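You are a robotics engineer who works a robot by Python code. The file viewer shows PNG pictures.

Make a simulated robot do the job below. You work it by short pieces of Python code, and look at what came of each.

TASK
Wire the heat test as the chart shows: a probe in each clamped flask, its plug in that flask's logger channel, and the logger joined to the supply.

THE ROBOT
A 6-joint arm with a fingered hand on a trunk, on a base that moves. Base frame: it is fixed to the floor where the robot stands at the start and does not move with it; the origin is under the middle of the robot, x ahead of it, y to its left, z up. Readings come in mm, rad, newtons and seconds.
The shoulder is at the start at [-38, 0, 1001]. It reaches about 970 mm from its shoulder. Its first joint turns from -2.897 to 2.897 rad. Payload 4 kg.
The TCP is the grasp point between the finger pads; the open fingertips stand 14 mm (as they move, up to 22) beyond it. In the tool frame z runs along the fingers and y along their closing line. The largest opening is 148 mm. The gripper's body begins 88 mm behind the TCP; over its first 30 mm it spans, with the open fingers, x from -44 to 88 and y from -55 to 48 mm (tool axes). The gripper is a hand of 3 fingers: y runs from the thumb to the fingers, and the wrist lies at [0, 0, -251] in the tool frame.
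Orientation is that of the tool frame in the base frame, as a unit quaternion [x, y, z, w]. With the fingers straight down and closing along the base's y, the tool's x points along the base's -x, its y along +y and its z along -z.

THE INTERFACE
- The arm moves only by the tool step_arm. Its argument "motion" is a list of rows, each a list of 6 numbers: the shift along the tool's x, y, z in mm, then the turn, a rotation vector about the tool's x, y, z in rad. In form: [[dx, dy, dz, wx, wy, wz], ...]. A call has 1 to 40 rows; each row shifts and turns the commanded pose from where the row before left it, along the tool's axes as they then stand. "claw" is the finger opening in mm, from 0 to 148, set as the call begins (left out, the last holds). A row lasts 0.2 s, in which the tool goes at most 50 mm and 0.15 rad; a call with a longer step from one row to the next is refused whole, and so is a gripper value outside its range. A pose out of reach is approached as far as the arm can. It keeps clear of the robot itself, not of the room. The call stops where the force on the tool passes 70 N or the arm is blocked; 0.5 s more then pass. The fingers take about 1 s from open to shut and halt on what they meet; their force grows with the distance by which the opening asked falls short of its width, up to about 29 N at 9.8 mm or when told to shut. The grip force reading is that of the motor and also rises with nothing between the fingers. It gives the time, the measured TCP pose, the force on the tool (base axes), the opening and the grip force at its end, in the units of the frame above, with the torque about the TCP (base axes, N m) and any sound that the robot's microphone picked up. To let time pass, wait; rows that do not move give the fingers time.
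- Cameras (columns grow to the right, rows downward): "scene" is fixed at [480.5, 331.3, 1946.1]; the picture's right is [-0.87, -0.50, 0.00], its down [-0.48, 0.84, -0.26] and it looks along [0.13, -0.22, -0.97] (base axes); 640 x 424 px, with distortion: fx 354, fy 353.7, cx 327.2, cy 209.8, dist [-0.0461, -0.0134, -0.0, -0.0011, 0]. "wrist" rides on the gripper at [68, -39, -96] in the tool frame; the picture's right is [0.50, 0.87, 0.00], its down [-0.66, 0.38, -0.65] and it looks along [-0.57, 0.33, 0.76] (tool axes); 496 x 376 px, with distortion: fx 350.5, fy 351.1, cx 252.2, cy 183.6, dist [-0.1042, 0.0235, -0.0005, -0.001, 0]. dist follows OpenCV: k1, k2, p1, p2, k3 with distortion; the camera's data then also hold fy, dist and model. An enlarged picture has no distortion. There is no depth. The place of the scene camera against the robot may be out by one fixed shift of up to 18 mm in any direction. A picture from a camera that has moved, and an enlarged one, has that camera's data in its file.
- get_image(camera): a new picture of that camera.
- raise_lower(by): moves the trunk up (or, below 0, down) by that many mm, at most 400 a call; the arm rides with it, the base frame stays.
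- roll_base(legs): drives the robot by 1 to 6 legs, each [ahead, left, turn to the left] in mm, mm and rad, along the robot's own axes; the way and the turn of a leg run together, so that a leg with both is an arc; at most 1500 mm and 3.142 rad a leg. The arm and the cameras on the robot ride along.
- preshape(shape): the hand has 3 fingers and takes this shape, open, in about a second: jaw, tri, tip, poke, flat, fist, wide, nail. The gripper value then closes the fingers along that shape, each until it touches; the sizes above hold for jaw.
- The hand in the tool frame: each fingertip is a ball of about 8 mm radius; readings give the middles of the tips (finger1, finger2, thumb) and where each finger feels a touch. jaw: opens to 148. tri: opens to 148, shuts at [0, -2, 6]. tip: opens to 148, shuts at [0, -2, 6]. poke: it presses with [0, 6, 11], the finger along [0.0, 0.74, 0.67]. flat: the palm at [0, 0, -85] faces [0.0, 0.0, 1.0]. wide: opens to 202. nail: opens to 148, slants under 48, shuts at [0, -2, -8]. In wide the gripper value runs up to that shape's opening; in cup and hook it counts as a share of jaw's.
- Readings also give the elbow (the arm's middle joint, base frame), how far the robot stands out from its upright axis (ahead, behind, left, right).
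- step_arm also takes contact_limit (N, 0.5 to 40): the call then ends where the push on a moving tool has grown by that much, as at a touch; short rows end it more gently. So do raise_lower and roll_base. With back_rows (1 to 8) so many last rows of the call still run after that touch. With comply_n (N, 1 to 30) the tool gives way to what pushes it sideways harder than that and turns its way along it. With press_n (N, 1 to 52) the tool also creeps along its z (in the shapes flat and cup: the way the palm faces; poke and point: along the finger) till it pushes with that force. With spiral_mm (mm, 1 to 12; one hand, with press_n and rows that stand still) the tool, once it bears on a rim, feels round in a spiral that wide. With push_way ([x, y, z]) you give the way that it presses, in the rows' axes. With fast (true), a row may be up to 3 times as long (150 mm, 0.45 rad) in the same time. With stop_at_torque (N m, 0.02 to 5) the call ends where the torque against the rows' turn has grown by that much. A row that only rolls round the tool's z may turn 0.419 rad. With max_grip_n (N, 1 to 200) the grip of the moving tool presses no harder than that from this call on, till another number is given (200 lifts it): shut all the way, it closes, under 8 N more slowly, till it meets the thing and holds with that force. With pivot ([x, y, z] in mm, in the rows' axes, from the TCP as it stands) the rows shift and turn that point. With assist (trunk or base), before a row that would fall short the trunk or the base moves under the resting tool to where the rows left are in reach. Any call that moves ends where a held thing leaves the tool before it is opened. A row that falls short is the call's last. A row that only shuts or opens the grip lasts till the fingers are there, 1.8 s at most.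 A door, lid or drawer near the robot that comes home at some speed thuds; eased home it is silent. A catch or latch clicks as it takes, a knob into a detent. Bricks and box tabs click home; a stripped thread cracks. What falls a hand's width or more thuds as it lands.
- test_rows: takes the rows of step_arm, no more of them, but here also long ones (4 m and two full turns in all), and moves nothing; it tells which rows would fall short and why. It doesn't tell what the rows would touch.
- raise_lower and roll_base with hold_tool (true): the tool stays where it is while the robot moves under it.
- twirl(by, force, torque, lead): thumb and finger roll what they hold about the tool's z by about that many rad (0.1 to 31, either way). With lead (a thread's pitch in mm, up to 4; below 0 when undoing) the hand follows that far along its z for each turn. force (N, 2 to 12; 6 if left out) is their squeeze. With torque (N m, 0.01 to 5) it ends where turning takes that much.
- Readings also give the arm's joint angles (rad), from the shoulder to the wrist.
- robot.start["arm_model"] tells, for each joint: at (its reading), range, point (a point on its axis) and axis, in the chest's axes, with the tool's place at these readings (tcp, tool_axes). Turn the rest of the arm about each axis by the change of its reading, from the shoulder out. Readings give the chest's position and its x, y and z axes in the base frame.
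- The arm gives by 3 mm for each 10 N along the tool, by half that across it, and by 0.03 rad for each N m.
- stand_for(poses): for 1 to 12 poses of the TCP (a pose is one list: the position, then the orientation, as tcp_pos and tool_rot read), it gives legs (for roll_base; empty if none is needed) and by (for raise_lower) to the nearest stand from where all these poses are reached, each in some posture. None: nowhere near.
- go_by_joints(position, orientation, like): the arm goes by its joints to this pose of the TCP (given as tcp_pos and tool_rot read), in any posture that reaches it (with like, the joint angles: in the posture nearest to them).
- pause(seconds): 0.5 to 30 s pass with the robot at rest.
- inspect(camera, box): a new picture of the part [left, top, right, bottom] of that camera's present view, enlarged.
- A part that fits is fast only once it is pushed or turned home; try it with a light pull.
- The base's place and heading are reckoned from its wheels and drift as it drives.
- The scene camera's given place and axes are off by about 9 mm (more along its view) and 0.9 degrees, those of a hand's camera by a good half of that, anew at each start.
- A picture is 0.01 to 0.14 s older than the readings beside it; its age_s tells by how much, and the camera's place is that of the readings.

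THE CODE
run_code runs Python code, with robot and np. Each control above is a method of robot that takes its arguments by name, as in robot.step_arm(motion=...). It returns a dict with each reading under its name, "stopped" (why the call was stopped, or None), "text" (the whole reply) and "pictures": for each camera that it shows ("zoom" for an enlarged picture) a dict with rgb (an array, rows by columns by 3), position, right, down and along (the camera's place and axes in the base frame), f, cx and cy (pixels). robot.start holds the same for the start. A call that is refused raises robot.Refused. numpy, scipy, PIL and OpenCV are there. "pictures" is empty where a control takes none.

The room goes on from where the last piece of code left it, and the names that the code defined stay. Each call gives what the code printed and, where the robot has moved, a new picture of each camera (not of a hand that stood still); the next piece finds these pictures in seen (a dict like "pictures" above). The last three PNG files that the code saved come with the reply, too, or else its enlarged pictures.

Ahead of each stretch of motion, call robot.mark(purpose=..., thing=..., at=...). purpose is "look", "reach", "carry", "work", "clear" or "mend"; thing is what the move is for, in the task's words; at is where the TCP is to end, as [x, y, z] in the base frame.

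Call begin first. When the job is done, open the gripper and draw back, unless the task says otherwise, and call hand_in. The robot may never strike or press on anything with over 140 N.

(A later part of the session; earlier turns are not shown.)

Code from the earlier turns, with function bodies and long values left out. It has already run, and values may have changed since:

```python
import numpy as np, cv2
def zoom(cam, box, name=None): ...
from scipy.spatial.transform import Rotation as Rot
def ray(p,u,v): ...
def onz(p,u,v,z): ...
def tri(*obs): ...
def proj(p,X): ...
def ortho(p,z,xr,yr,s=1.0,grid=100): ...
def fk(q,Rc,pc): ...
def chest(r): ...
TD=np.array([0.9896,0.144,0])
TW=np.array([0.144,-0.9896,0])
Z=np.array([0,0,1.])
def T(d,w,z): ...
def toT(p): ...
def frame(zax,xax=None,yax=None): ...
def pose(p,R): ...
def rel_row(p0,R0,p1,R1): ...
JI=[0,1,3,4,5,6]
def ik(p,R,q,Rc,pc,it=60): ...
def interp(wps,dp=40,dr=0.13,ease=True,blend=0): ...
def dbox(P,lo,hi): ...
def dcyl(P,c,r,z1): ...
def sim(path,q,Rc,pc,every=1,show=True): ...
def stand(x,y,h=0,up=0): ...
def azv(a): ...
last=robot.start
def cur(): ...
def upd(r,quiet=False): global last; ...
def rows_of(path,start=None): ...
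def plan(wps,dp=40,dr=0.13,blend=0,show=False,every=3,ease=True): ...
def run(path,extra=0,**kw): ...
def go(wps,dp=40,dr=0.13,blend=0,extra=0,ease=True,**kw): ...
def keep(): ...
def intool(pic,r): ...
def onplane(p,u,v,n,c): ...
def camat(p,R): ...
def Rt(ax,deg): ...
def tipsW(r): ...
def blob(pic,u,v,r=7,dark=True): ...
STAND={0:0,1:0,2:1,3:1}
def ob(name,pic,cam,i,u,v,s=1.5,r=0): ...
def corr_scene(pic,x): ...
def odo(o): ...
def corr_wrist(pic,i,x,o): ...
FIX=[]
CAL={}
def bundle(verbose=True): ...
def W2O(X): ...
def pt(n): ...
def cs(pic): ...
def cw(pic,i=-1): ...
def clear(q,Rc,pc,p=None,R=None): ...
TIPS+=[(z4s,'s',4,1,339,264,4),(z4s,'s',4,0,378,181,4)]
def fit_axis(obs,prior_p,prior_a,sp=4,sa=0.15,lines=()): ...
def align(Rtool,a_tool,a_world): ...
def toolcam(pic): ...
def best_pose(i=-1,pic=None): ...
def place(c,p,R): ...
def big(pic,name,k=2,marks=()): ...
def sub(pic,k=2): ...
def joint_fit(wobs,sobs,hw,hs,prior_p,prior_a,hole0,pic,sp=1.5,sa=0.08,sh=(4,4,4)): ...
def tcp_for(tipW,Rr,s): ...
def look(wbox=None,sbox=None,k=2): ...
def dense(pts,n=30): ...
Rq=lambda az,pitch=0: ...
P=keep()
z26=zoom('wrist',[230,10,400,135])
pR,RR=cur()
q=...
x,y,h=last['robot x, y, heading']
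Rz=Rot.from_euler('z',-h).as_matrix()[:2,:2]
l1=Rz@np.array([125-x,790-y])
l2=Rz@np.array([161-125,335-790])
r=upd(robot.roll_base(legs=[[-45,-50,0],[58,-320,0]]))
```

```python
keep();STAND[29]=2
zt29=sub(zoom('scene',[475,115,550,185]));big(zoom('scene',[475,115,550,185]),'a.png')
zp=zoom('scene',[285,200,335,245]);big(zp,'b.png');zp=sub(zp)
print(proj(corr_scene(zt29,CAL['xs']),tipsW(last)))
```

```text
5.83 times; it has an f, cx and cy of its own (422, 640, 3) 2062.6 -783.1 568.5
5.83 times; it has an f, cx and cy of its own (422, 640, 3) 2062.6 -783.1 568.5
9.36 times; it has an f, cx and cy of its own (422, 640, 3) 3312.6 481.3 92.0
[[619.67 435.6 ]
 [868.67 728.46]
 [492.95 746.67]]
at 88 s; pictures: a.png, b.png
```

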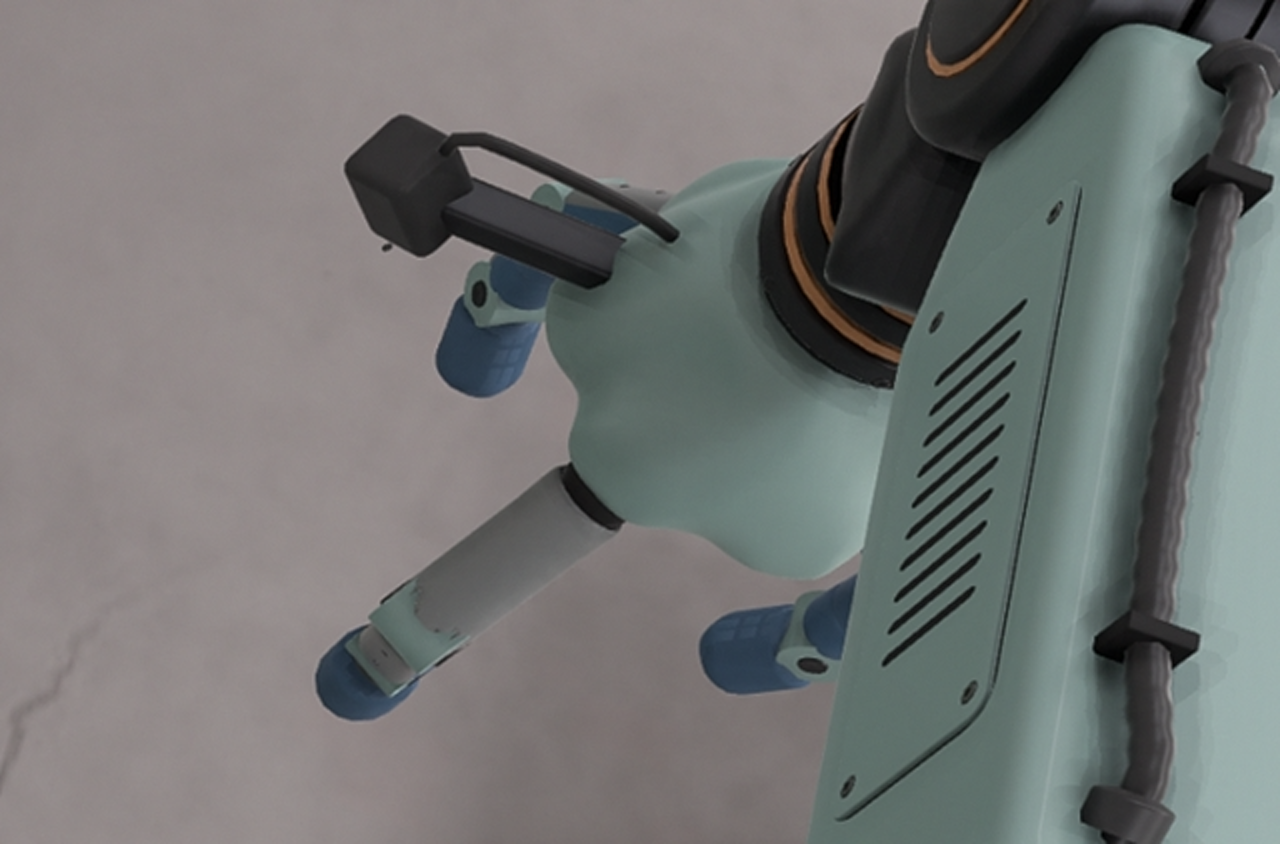

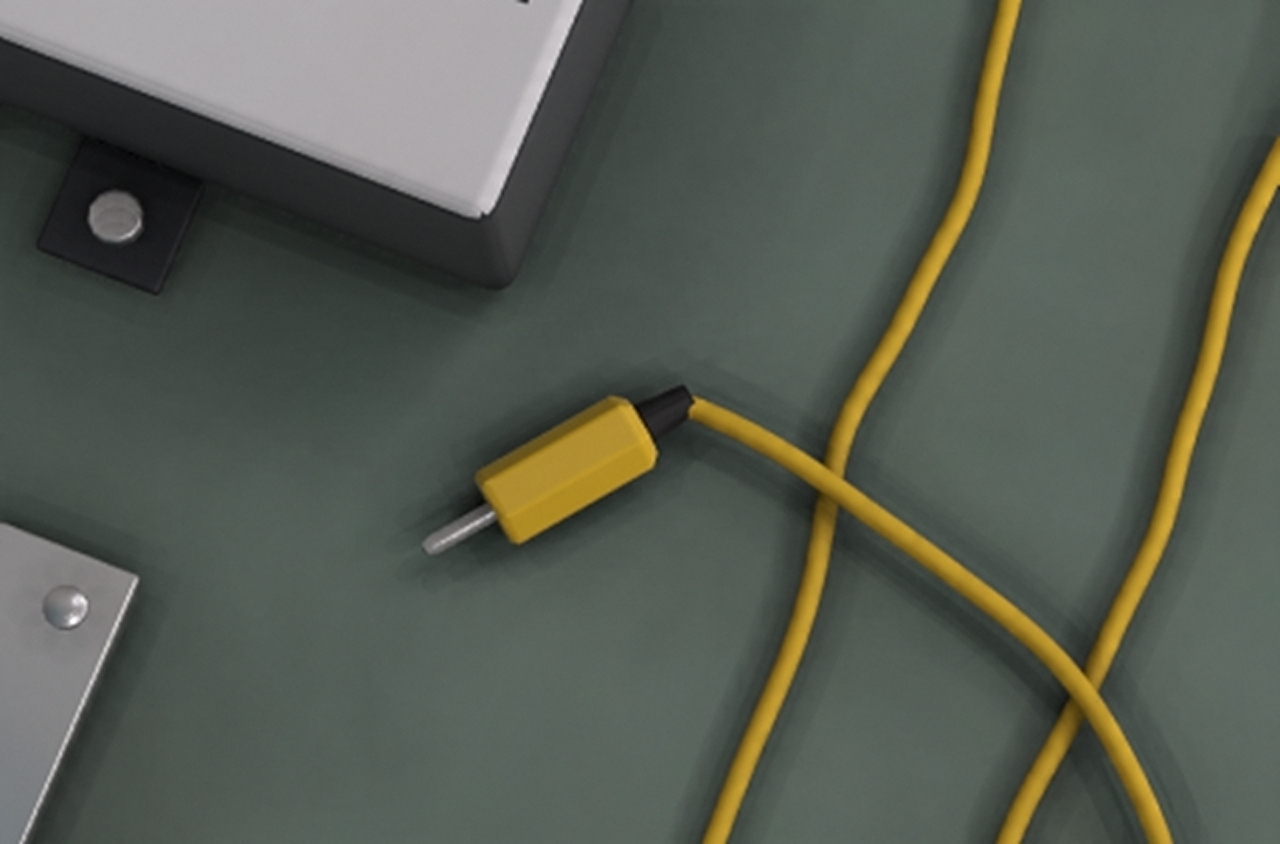

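```python
TIPS+=[(zt29,'s',29,0,482,352,5),(zt29,'s',29,1,742,652,5),(zt29,'s',29,2,362,674,5)]
z26b=sub(z26)
for n,u,v in [('plugA tip',293,237),('probeA tip',67,664),('plugA back',598,146),('probeA back',760,438),('probeA front',474,528)]: ob(n,z26b,'w',26,u,v,4)
bundle(False)
def show_pts(ns):
    for n in ns: print(n,toT(pt(n)).round(1))
show_pts(['ch1','ch2','ch3','DC','supply','blue','pink','mint','plateL','plateR','rackRF'])
c=cs(zp)
tipC=onz(c,424,551,807);fC=onz(c,497,510,807.2);bC=onz(c,640,426,807.2);logFL=onz(c,508,288,800.5)
aC=(bC-tipC);aC[2]=0;aC/=-np.linalg.norm(aC)
print(toT(tipC),toT(fC),toT(bC),np.linalg.norm(fC-bC),np.linalg.norm(fC-tipC),'az',np.degrees(np.arctan2(aC@TW,aC@TD)),'logger corner',toT(logFL))
print('corner top',toT(onz(c,485,213,852)))
```

```text
rms 0.5122694753851583 scene [-2.05  0.56 -9.38] [-0.09 -0.21  0.62] wrist [ 2.37 -0.91  0.53] [-0.63  0.13  0.34] +- [0.71 0.67 0.73] odo [[10.5  -0.56  1.  ]
 [21.79  4.68  1.15]]
ch1 [342.5 562.9 851.5]
ch2 [342.  617.8 851.5]
ch3 [341.7 672.9 851.5]
DC [341.1 743.1 851.5]
supply [338.7 943.2 852.7]
blue [ 384.4  382.1 1035.2]
pink [ 385.7  261.5 1035. ]
mint [ 387.   141.8 1035. ]
plateL [440.3  73.4 947.7]
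plateR [437.6 451.9 947.6]
rackRF [325.7 452.  799.9]
[279.56 472.96 807.  ] [270.4  484.23 807.2 ] [252.69 507.08 807.2 ] 28.912606122799012 14.517538077213535 az -51.78169850019378 logger corner [284.62 523.27 800.5 ]
corner top [285.02 523.32 852.  ]
at 88 s; pictures: none, as the robot has not moved
```

```python
SH=np.array([13.,-5,0]);ZT=800.5;ZF=1036
def Rpinch(az,al=48):
    a=azv(az);al=np.radians(al)
    return frame(a*np.sin(al)-Z*np.cos(al),yax=-a*np.cos(al)-Z*np.sin(al))
def pinch_tcp(pp,R,r=18.2,h=8.0):
    """TCP that puts the middle between the two finger balls over pp, h above the bench"""
    c=np.array([pp[0],pp[1],ZT+h]);return c-R@np.array([0,r/2,6])
RP=Rpinch(-48)
pp=fC-aC*19
pH=pinch_tcp(pp,RP)+Z*60-azv(-48)*15
mid=frame(-Z*np.cos(.45)+azv(-20)*np.sin(.45),xax=azv(-55))
path=plan([(T(60,660,990),mid),(pH+Z*25-azv(-48)*15,RP),(pH,RP)],dp=40,dr=0.14,blend=2,show=True,every=3)
print(robot.test_rows(motion=rows_of(path))['text'])
```

```text
0 [-219.  835. 1000.] [1.42 0.62 1.1  0.21 1.4  0.52] (265, 'upper', 'table')  
3 [-149.  792.  997.] [1.34 0.46 1.34 0.34 1.27 0.16] (230, 'knuckle', 'table')  
6 [-80. 748. 995.] [ 1.25  0.37  1.49  0.47  1.2  -0.2 ] (211, 'knuckle', 'table')  
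9 [-10. 704. 992.] [ 1.15  0.33  1.56  0.58  1.19 -0.55] (191, 'knuckle', 'table')  
12 [ 53. 663. 987.] [ 1.04  0.33  1.56  0.64  1.21 -0.72] (183, 'knuckle', 'table')  
15 [ 98. 631. 972.] [ 0.94  0.38  1.51  0.65  1.27 -0.41] (161, 'knuckle', 'table')  
18 [136. 601. 954.] [0.86 0.45 1.46 0.69 1.32 0.01] (137, 'knuckle', 'table')  
21 [175. 571. 935.] [0.8  0.52 1.43 0.78 1.35 0.39] (116, 'knuckle', 'logger')  
24 [213. 541. 917.] [0.74 0.57 1.44 0.91 1.33 0.74] (74, 'knuckle', 'logger')  
27 [246. 513. 887.] [0.68 0.61 1.49 1.04 1.26 0.94] (30, 'knuckle', 'logger')  
28 [250. 509. 879.] [0.67 0.62 1.49 1.04 1.24 0.93] (22, 'knuckle', 'logger')  
rows 29 worst (22, 'knuckle', 'logger', 28) max dq [0.04 0.06 0.1  0.05 0.05 0.15]
every row is in reach
fingertips at the last pose, as now bent (base frame): [[662.0, 95.0, 856.0], [586.0, 145.0, 856.0], [653.0, 165.0, 915.0]]
at 88 s; pictures: scene, wrist
```

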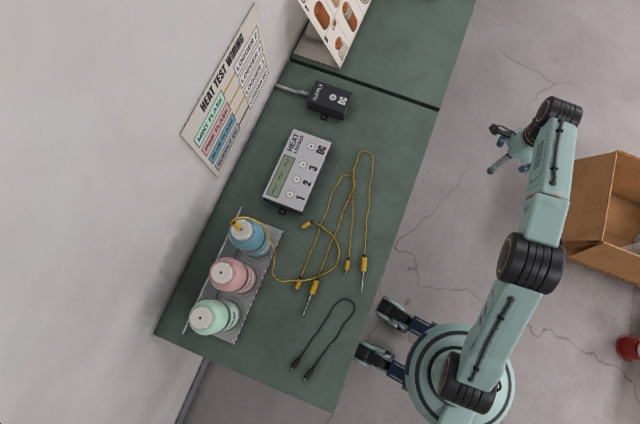

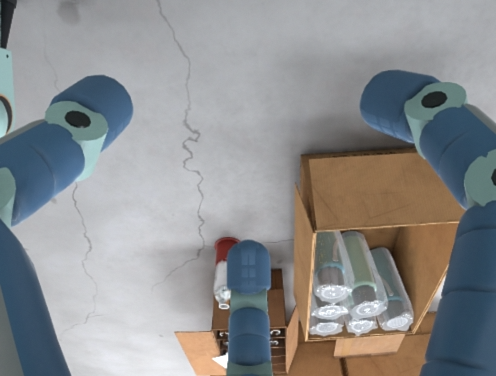

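```python
path=plan([(pH+Z*35-azv(-48)*20,RP),(pH,RP)],dp=42,dr=0.14,blend=1.5,show=True,every=3)
robot.mark(purpose='reach',thing="the blue flask probe's plug",at=[float(v) for v in pinch_tcp(pp,RP)])
r=run(path,claw=27)
```

```text
0 [-214.  831.  997.] [1.41 0.63 1.08 0.21 1.43 0.6 ] (263, 'knuckle', 'table')  
3 [-116.  765.  979.] [1.28 0.54 1.25 0.34 1.45 0.71] (197, 'knuckle', 'table')  
6 [-19. 698. 961.] [1.14 0.5  1.37 0.49 1.44 0.81] (160, 'knuckle', 'table')  
9 [ 79. 631. 943.] [0.98 0.5  1.45 0.68 1.4  0.89] (136, 'knuckle', 'table')  
12 [177. 565. 925.] [0.82 0.54 1.48 0.88 1.34 0.95] (110, 'knuckle', 'logger')  
15 [246. 513. 888.] [0.68 0.61 1.49 1.04 1.26 0.94] (30, 'knuckle', 'logger')  
16 [250. 509. 879.] [0.67 0.62 1.49 1.04 1.24 0.93] (22, 'knuckle', 'logger')  
rows 17 worst (22, 'knuckle', 'logger', 16) max dq [0.06 0.03 0.06 0.07 0.03 0.04]
#30 t 91.3 stop: None | T [251.7 511.2 878.4] | F [0.3, 0.2, 0.2] M [0.0, 0.0, 0.02] | gap 26.7 gf 0.1
   tips [[18.9, 11.6, 5.7], [-18.5, 11.0, 5.5], [0.2, -21.4, 5.7]] q [0.672, 0.628, 0.0, 1.485, 1.044, 1.239, 0.93]
    ["joints allow a turn about the tool's z of: [2.094, -3.84]", 'stops so far: 2']
at 91 s; pictures: scene, wrist
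```

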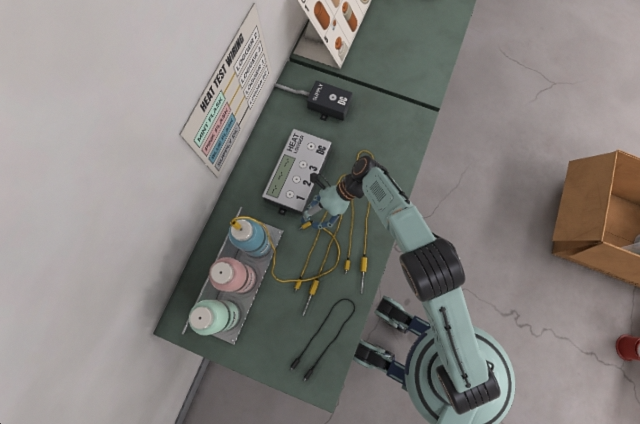

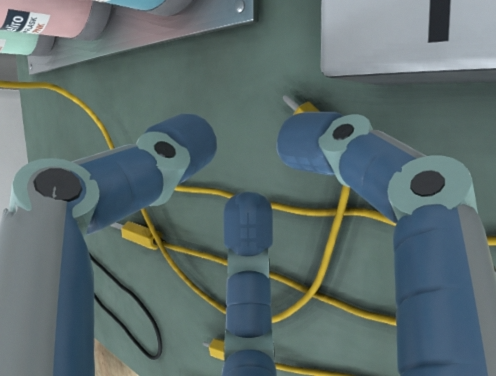

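```python
P=keep();W30=P['wrist']
lw,ls=look([200,0,400,150],[290,190,345,240])
z30=zoom('wrist',[0,30,260,376]);big(z30,'c.png');z30=sub(z30)
print(proj(cs(ls),tipsW(last)),proj(cw(lw),[tipC,pt('screwRF'),pt('rackRF')]))
```

```text
1.01 times; it has an f, cx and cy of its own (375, 496, 3) 352.8 278.9 165.2
[[482.08 367.23]
 [570.74 542.19]
 [410.87 476.24]] [[383.43 533.87]
 [190.18  99.37]
 [274.44 159.94]]
at 91 s; pictures: a.png, b.png, c.png
```

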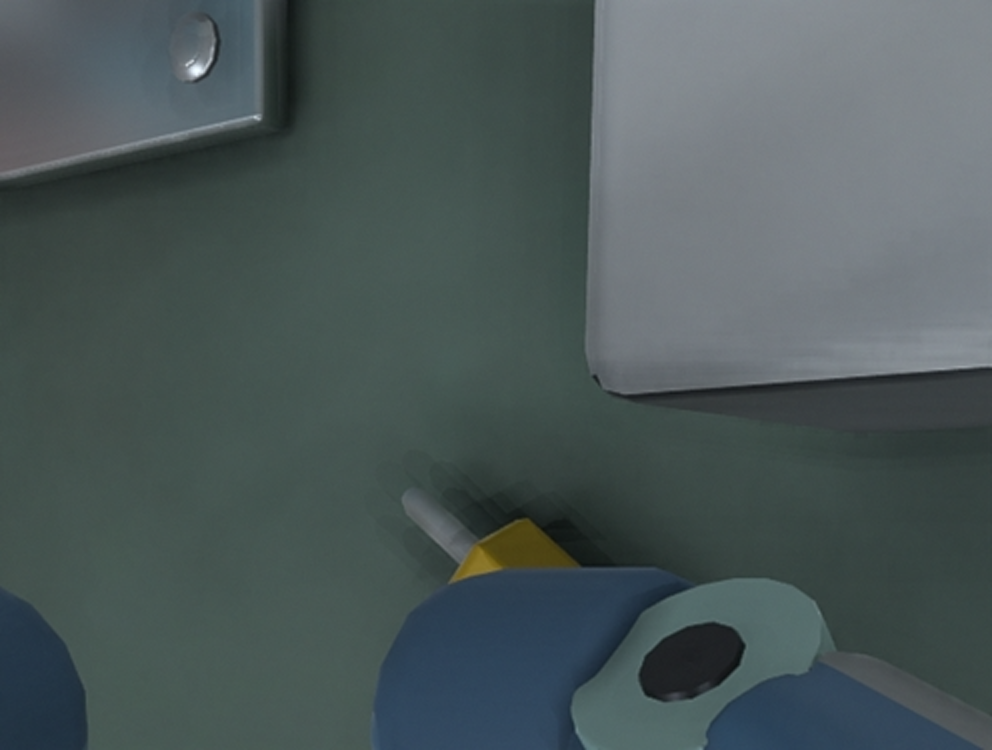

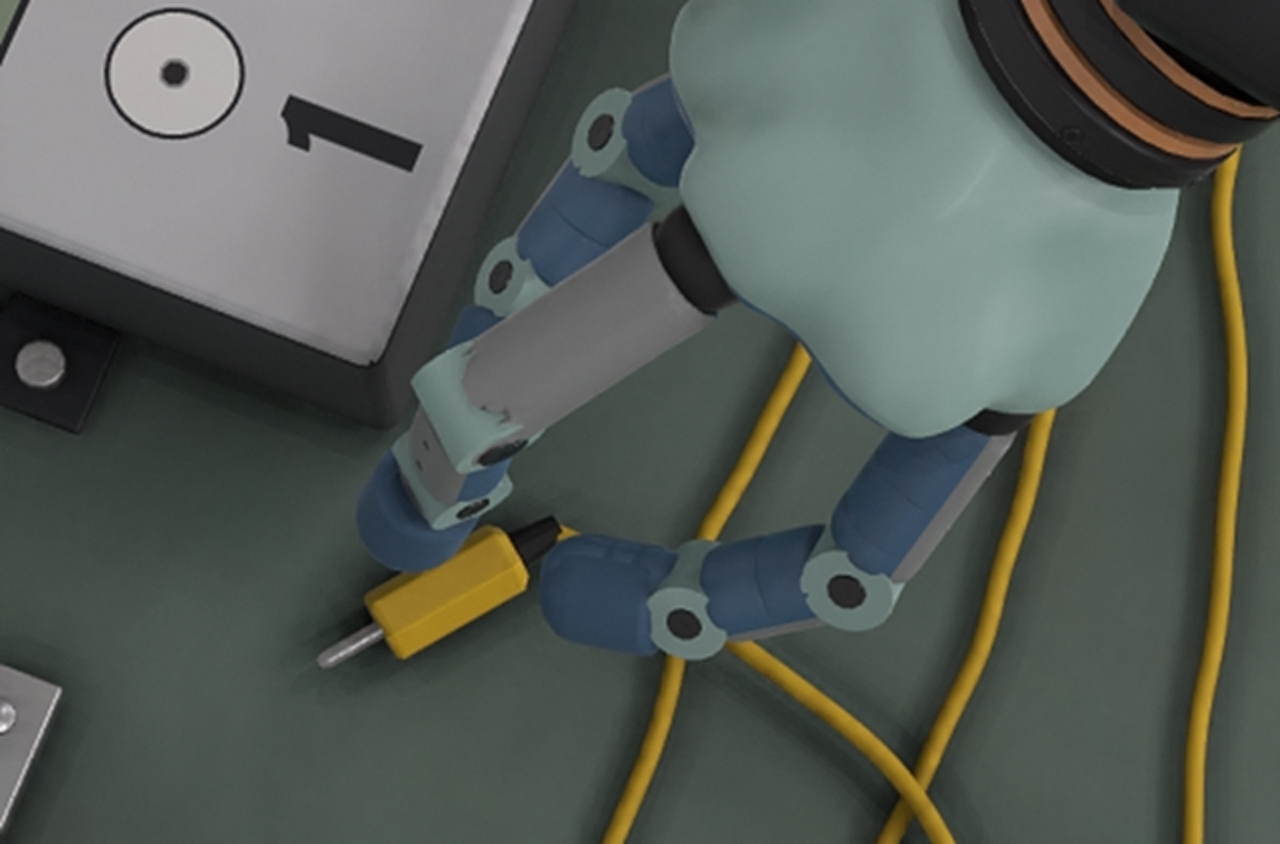

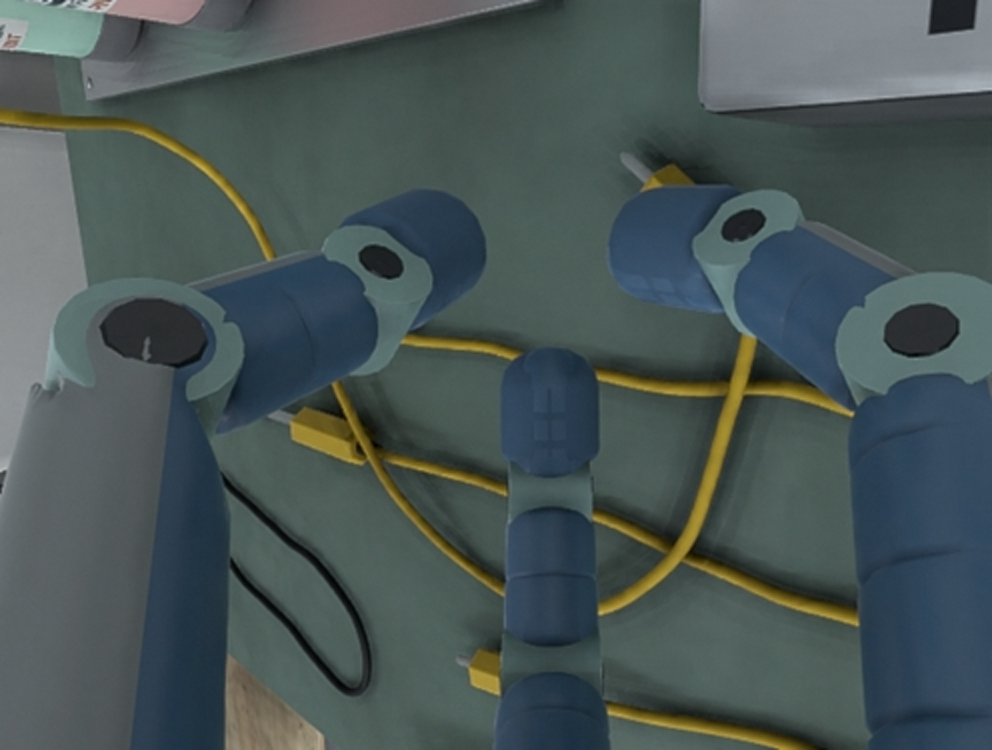

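```python
ob('C2 tip',zp,'s',29,424,551,3);ob('C2 tip',lw,'w',30,408,494,3)
ob('screwRF',lw,'w',30,193,47,4);ob('screwRF',zp,'s',29,64,607,3)
ob('rackRFtop',lw,'w',30,261,120,4);ob('rackRFtop',zp,'s',29,136,577,3)
ob('logFL',lw,'w',30,598,380,5);ob('logFL',zp,'s',29,483,213,4)
ob('screwLF',z30,'w',30,89,84,2);ob('plugA tip',z30,'w',30,457,658,3)
TIPS+=[(ls,'s',30,1,586,588,8),(ls,'s',30,2,410,518,8)]
FIX[:]=[('probeC front',2,808.5,1.0),('blue',2,1036,1.5),('C2 tip',2,807.2,1.0)]
bundle(False)
show_pts(['ch1','ch2','ch3','DC','supply','blue','pink','mint','C2 tip','logFL','rackRFtop'])
c=cs(zp)
tipC=onz(c,424,551,807.2);fC=onz(c,497,510,807.2);bC=onz(c,640,426,807.2)
aC=(bC-tipC);aC[2]=0;aC/=-np.linalg.norm(aC)
p,R=best_pose(-1,W30);tw=onz(place(toolcam(lw),p,R),408,494,807.2)
print('scene tip',toT(tipC),'wrist tip',toT(tw),'az',np.degrees(np.arctan2(aC@TW,aC@TD)))
print(proj(cs(ls),tipsW(last)))
```

```text
rms 0.5742253338562292 scene [-1.56 -0.12 -8.26] [-0.02 -0.13  0.67] wrist [ 2.95 -0.51  0.58] [-0.64  0.04  0.22] +- [0.65 0.61 0.67] odo [[10.18  0.96  1.  ]
 [13.28  8.77  1.83]]
ch1 [345.4 568.  853.2]
ch2 [344.1 622.8 853.2]
ch3 [343.1 677.8 853.1]
DC [341.8 747.9 853.2]
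supply [337.3 947.5 854.5]
blue [ 389.8  388.3 1035.3]
pink [ 392.6  267.6 1035.1]
mint [ 395.2  147.9 1035.2]
C2 tip [283.9 477.7 807.3]
logFL [288.6 527.6 854.8]
rackRFtop [328.7 456.1 806.5]
scene tip [283.69 477.69 807.2 ] wrist tip [284.11 478.33 807.2 ] az -51.203311773903906
[[491.23 396.82]
 [582.05 571.26]
 [421.93 507.71]]
at 91 s; pictures: none, as the robot has not moved
```

```python
SH=np.array([9.,-10,0])
tipC=(tipC+tw)/2;fC=tipC-aC*14.3
pp=fC-aC*19.5
RP=Rpinch(-49)
pG=pinch_tcp(pp,RP)
r=go([(pG+Z*11,RP)],dp=20)
lw,ls=look([170,70,350,250],[290,200,335,240])
```

```text
rows 4 worst (5, 'knuckle', 'logger', 3) max dq [0.01 0.03 0.01 0.01 0.02 0.02]
#31 t 92.4 stop: None | T [261.7 501.4 829.1] | F [0.7, -0.5, 0.3] M [-0.02, -0.03, 0.02] | gap 26.7 gf 0.1
   tips [[18.9, 11.6, 5.7], [-18.5, 11.0, 5.5], [0.2, -21.4, 5.7]] q [0.639, 0.716, 0.0, 1.468, 1.07, 1.192, 0.871]
    ["joints allow a turn about the tool's z of: [2.094, -3.84]", 'stops so far: 2']
at 92 s; pictures: scene, wrist, a.png, b.png
```

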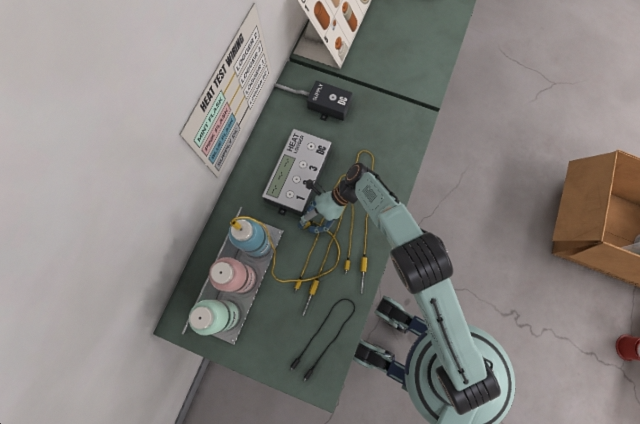

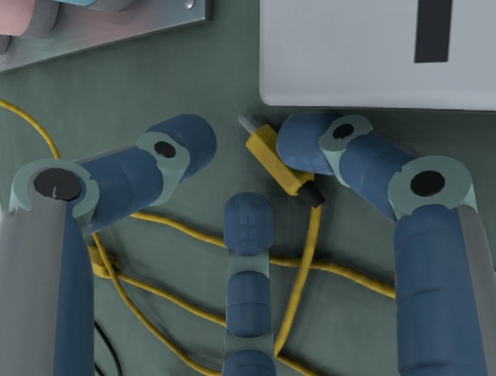

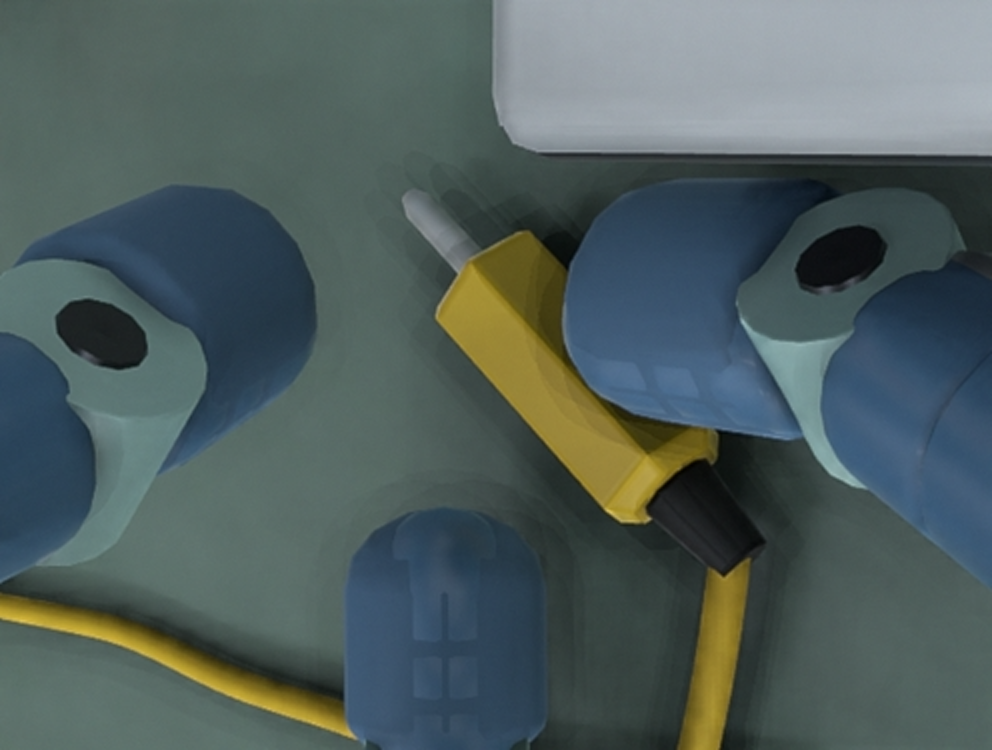

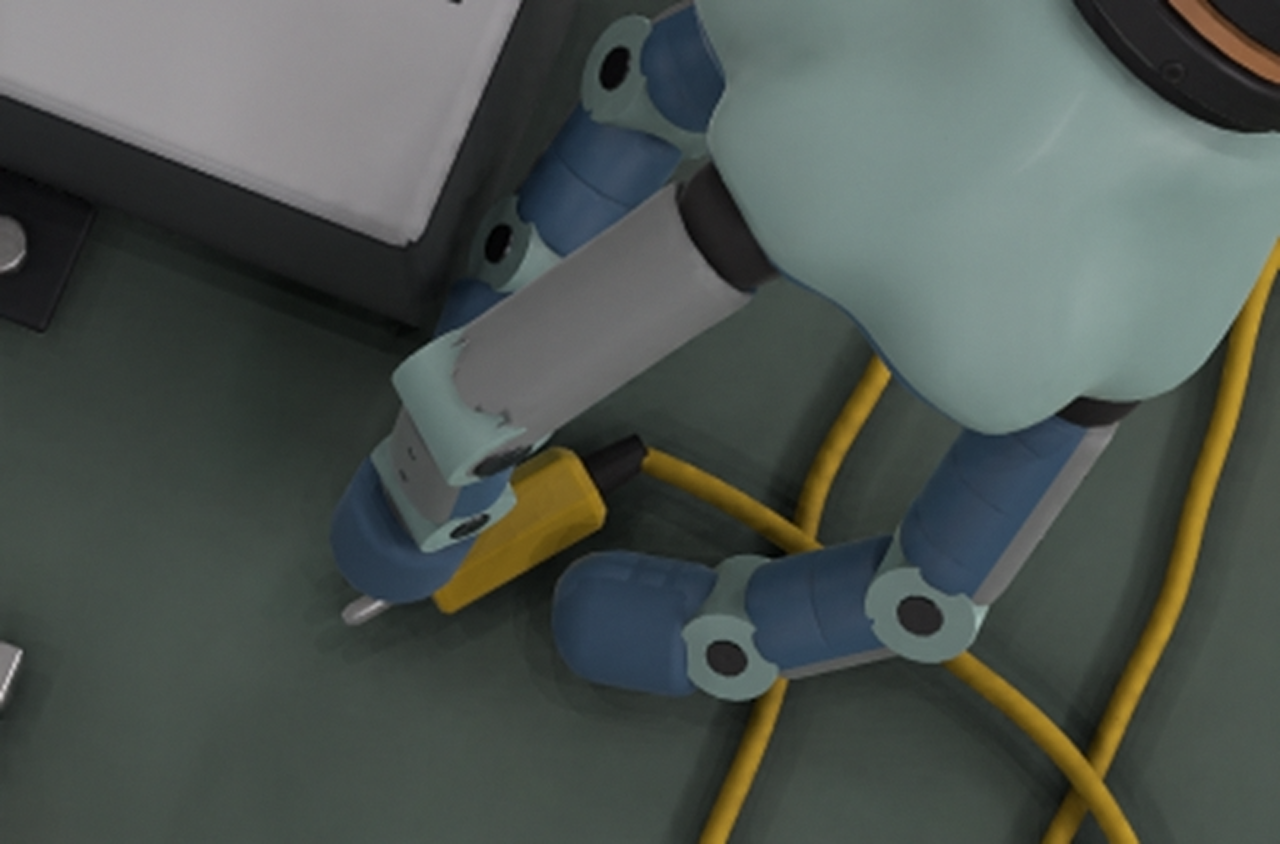

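```python
P=keep()
def plug_on_table(z,pic,uvs,ss,zc):
    p,R=best_pose(-1,pic);c=place(toolcam(z),p,R)
    X=np.array([onz(c,u,v,zc) for u,v in uvs]);ss=np.array(ss,float)
    A=np.stack([np.ones(len(ss)),ss],1);co=np.linalg.lstsq(A,X,rcond=None)[0];a=co[1]/np.linalg.norm(co[1])
    f=(X-np.outer(ss,a)).mean(0)
    print('front',toT(f),'az',np.degrees(np.arctan2(a@TW,a@TD)).round(1),'scale',np.linalg.norm(co[1]).round(3),'res',np.linalg.norm(X-f-np.outer(ss,a),axis=1))
    return f,a,p,R
f,a,p,R=plug_on_table(lw,P['wrist'],[(411,198),(483,275),(678,482),(743,558)],[14,0,-30,-40],807.2)
mid=p+R@np.array([0,10.7,6]);print('mid',toT(mid),'along',(mid-f)@a,'side',(mid-f)@np.cross(a,Z))
print(proj(toolcam(lw),[[18.5,10.7,6],[-18.5,10.7,6],[0,-21.4,6]]))
```

```text
front [275.47 488.85 807.2 ] az -51.4 scale 0.973 res [1.25 0.34 0.32 0.73]
mid [259.65 503.72 818.05] along -21.49210490687024 side -3.079663643653914
[[651.11 319.61]
 [440.24 585.44]
 [217.35 323.44]]
at 92 s; pictures: none, as the robot has not moved
```

```python
RP=Rpinch(-47.5)
pr,_=cur()
pp=f-a*20.3-np.cross(a,Z)*1.2
pG=pinch_tcp(pp,RP,r=21.4)+(pr-p)
r=go([(pG+Z*6,RP),(pG-Z*4,RP)],dp=2.5,ease=False,contact_limit=3)
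lw,ls=look([170,70,350,250],[290,200,335,240])
```

```text
rows 6 worst (1, 'knuckle', 'table', 5) max dq [0.   0.   0.01 0.01 0.01 0.  ]
#32 t 94.3 stop: stopped in row 6: the force on the tool changed by as much as was asked; the commanded pose now lies on the row's line, as far along as the tool got | T [262.6 504.2 820.6] | F [-0.3, 0.2, 2.8] M [0.02, -0.01, -0.01] | gap 26.0 gf 0.0
   tips [[18.2, 10.3, 6.2], [-17.6, 9.3, 5.6], [0.2, -21.4, 5.7]] q [0.635, 0.726, 0.0, 1.485, 1.098, 1.161, 0.86]
    ['touch: [[20.0, 16.1, 11.9], [-18.6, 14.9, 11.7], -]', "joints allow a turn about the tool's z of: [2.094, -3.84]", 'stops so far: 2', "stopped in row 6: the force on the tool changed by as much as was asked; the commanded pose now lies on the row's line, as far along as the tool got"]
at 94 s; pictures: scene, wrist, a.png, b.png
```

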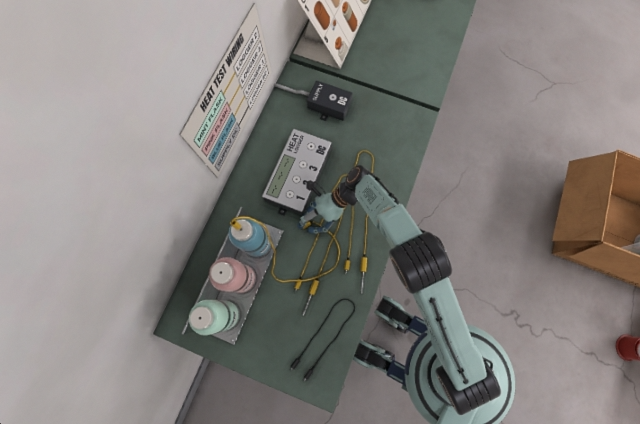

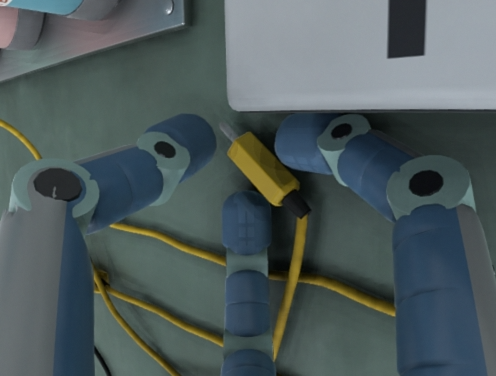

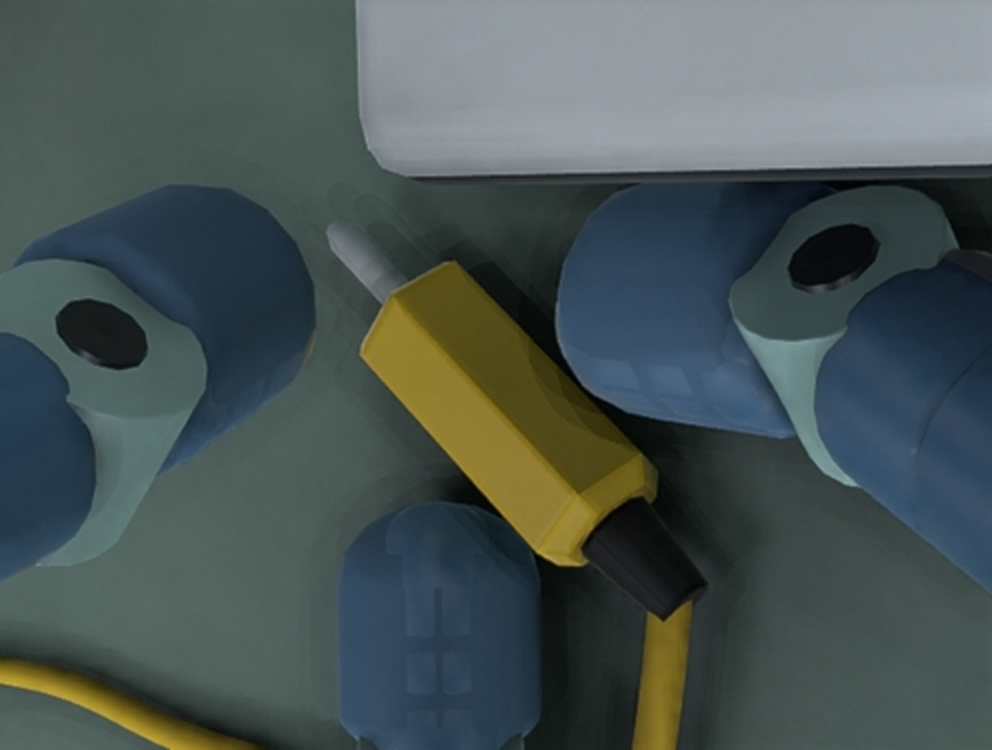

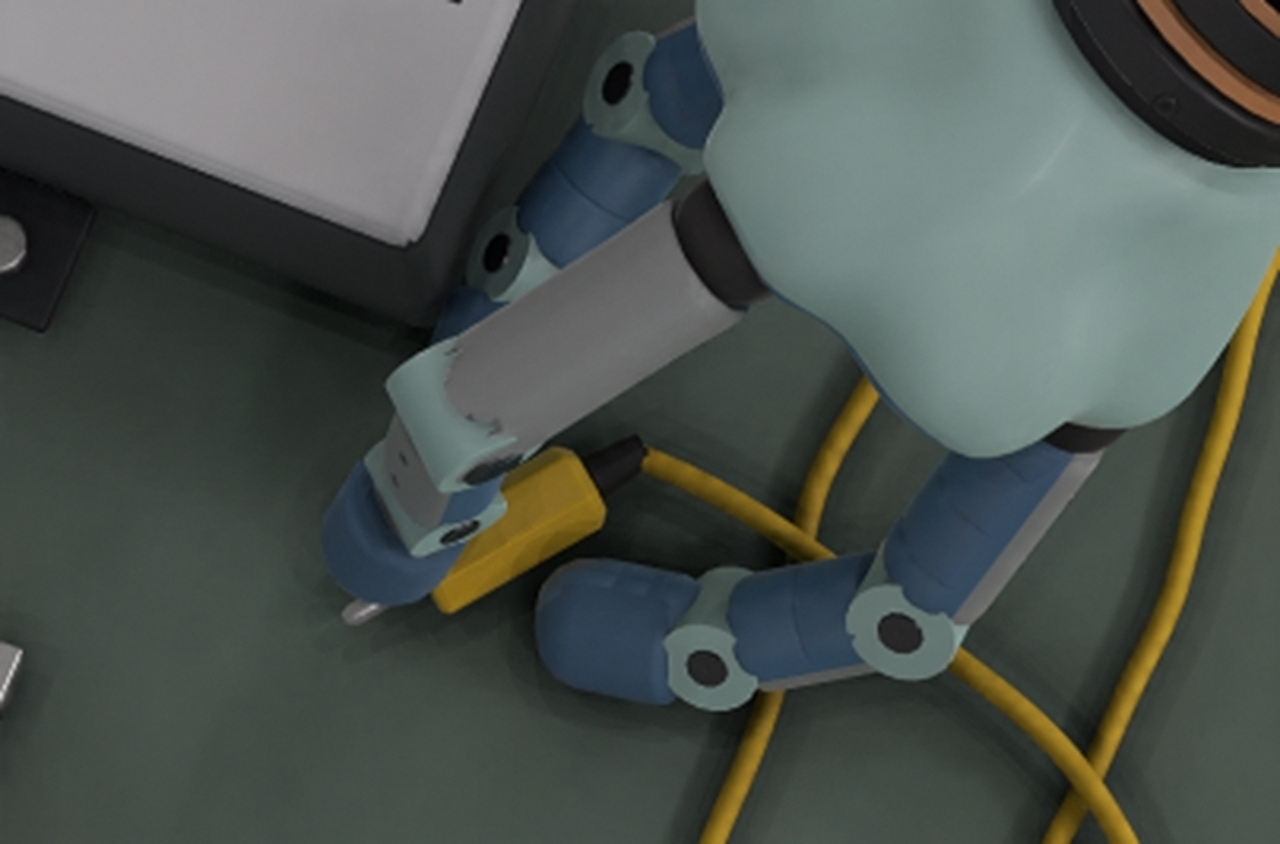

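```python
keep()
r=upd(robot.step_arm(motion=[[0]*6]*6,claw=0,max_grip_n=15))
lw,ls=look([170,70,350,250],[290,200,335,240])
```

```text
#33 t 96.8 stop: None | T [262.7 504.3 820.5] | F [-0.1, -0.7, 0.9] M [-0.02, 0.05, 0.0] | gap 4.3 gf 14.7
   tips [[11.3, 3.9, 5.2], [-9.9, 3.8, 5.7], [0.1, -2.6, 3.9]] q [0.635, 0.726, 0.0, 1.484, 1.098, 1.159, 0.86]
    ['mean force: [-0.08, -0.11, 1.0]', 'touch: [[6.0, 5.6, 9.6], [-4.8, 5.2, 9.4], [-0.9, 0.9, 6.7]]', "joints allow a turn about the tool's z of: [2.094, -3.84]", 'stops so far: 2']
at 97 s; pictures: scene, wrist, a.png, b.png
```

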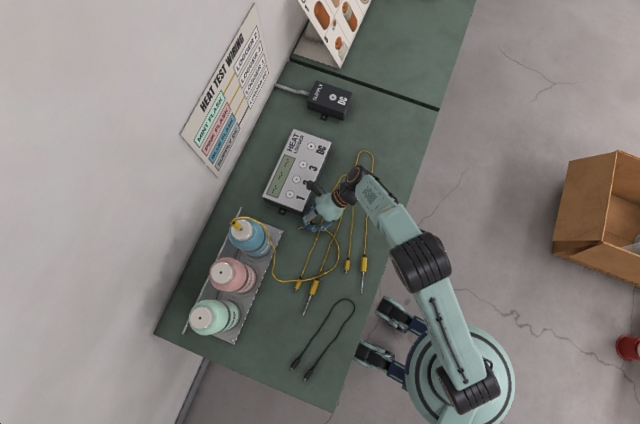

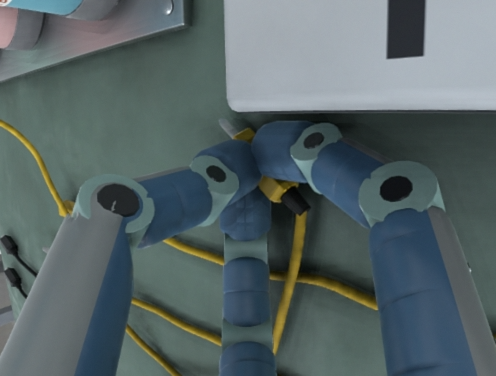

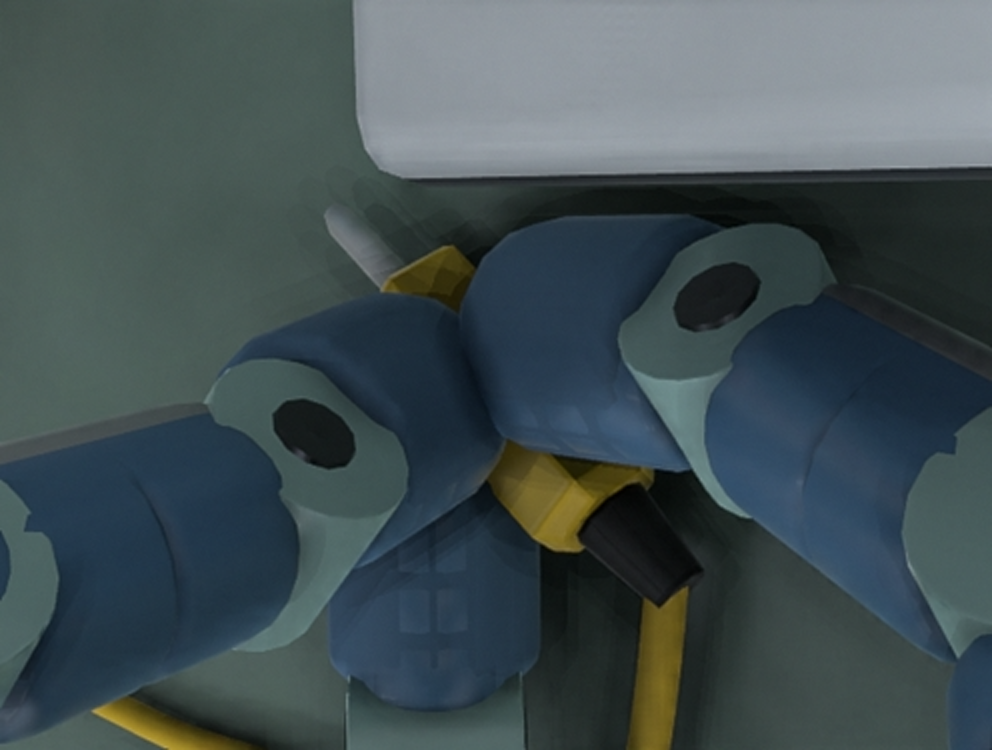

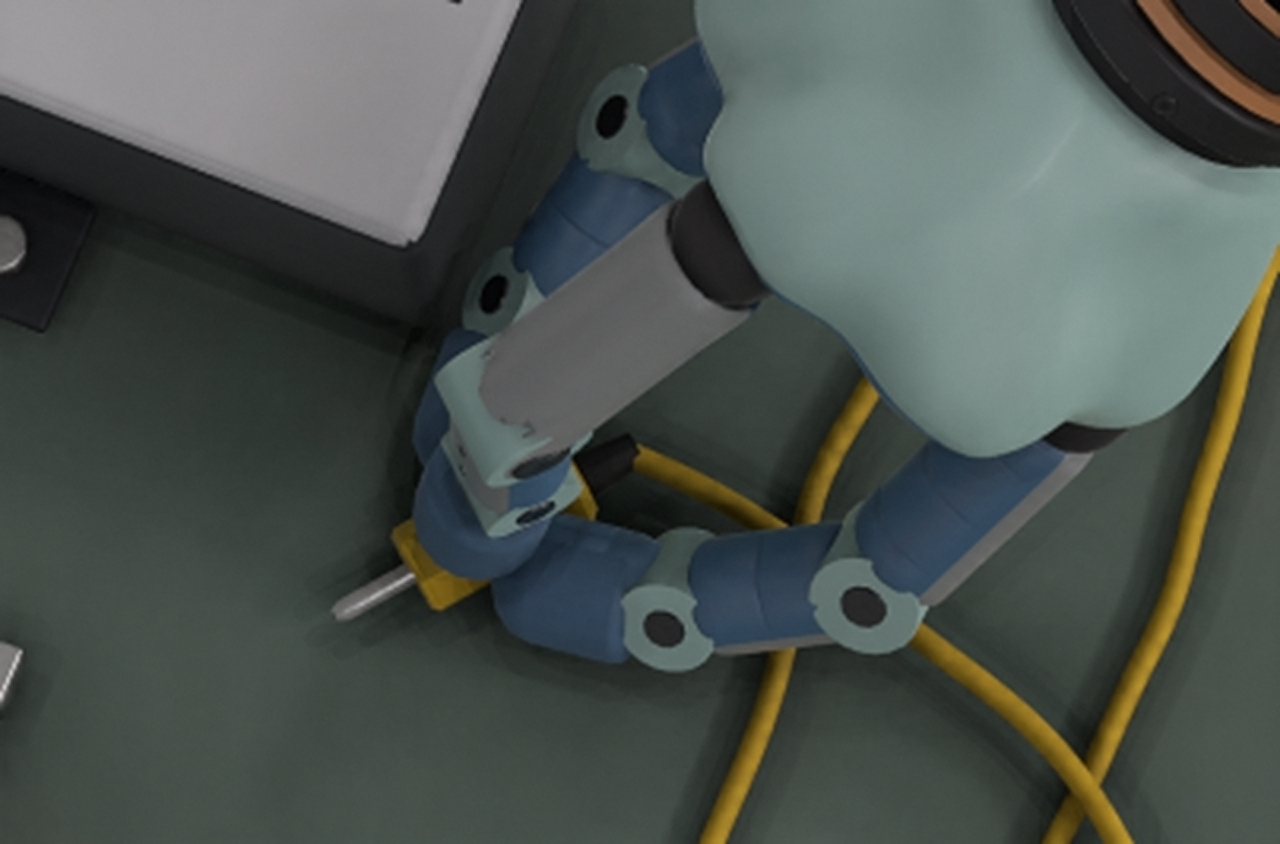

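```python
keep()
robot.mark(purpose='mend',thing="the blue flask probe's plug",at=last['tcp_pos'])
p,R=cur()
dn=lambda mm,R: list(map(float,R.T@(-Z*mm)))+[0,0,0]
r=upd(robot.step_arm(motion=[[0]*6,[0]*6,dn(1.5,R),dn(1.5,R)],claw=22))
r=upd(robot.step_arm(motion=[dn(0.7,R)]+[[0]*6]*4,claw=10))
lw,ls=look([170,70,350,250],[290,200,335,240])
```

```text
#34 t 98.5 stop: None | T [264.  502.9 819. ] | F [-0.8, -0.5, 2.6] M [0.01, -0.02, 0.0] | gap 22.1 gf 0.1
   tips [[16.5, 7.8, 5.8], [-16.1, 7.9, 6.3], [1.1, -18.9, 6.5]] q [0.635, 0.728, 0.0, 1.484, 1.1, 1.159, 0.857]
    ['touch: [[18.8, 15.1, 11.2], [-19.0, 14.6, 11.3], -]', "joints allow a turn about the tool's z of: [2.094, -3.84]", 'stops so far: 2']
#35 t 100.8 stop: None | T [265.5 501.6 815.6] | F [-0.2, -0.3, 0.5] M [0.01, 0.0, -0.01] | gap 13.4 gf 10.1
   tips [[11.7, 2.4, 3.8], [-10.1, 1.7, 4.0], [0.0, -6.9, 2.2]] q [0.632, 0.731, 0.0, 1.485, 1.101, 1.155, 0.855]
    ['mean force: [-0.46, -0.22, 0.58]', 'touch: [[6.0, 3.0, 6.9], [-4.9, 2.3, 6.7], -]', "joints allow a turn about the tool's z of: [2.094, -3.84]", 'stops so far: 2']
at 101 s; pictures: scene, wrist, a.png, b.png
```

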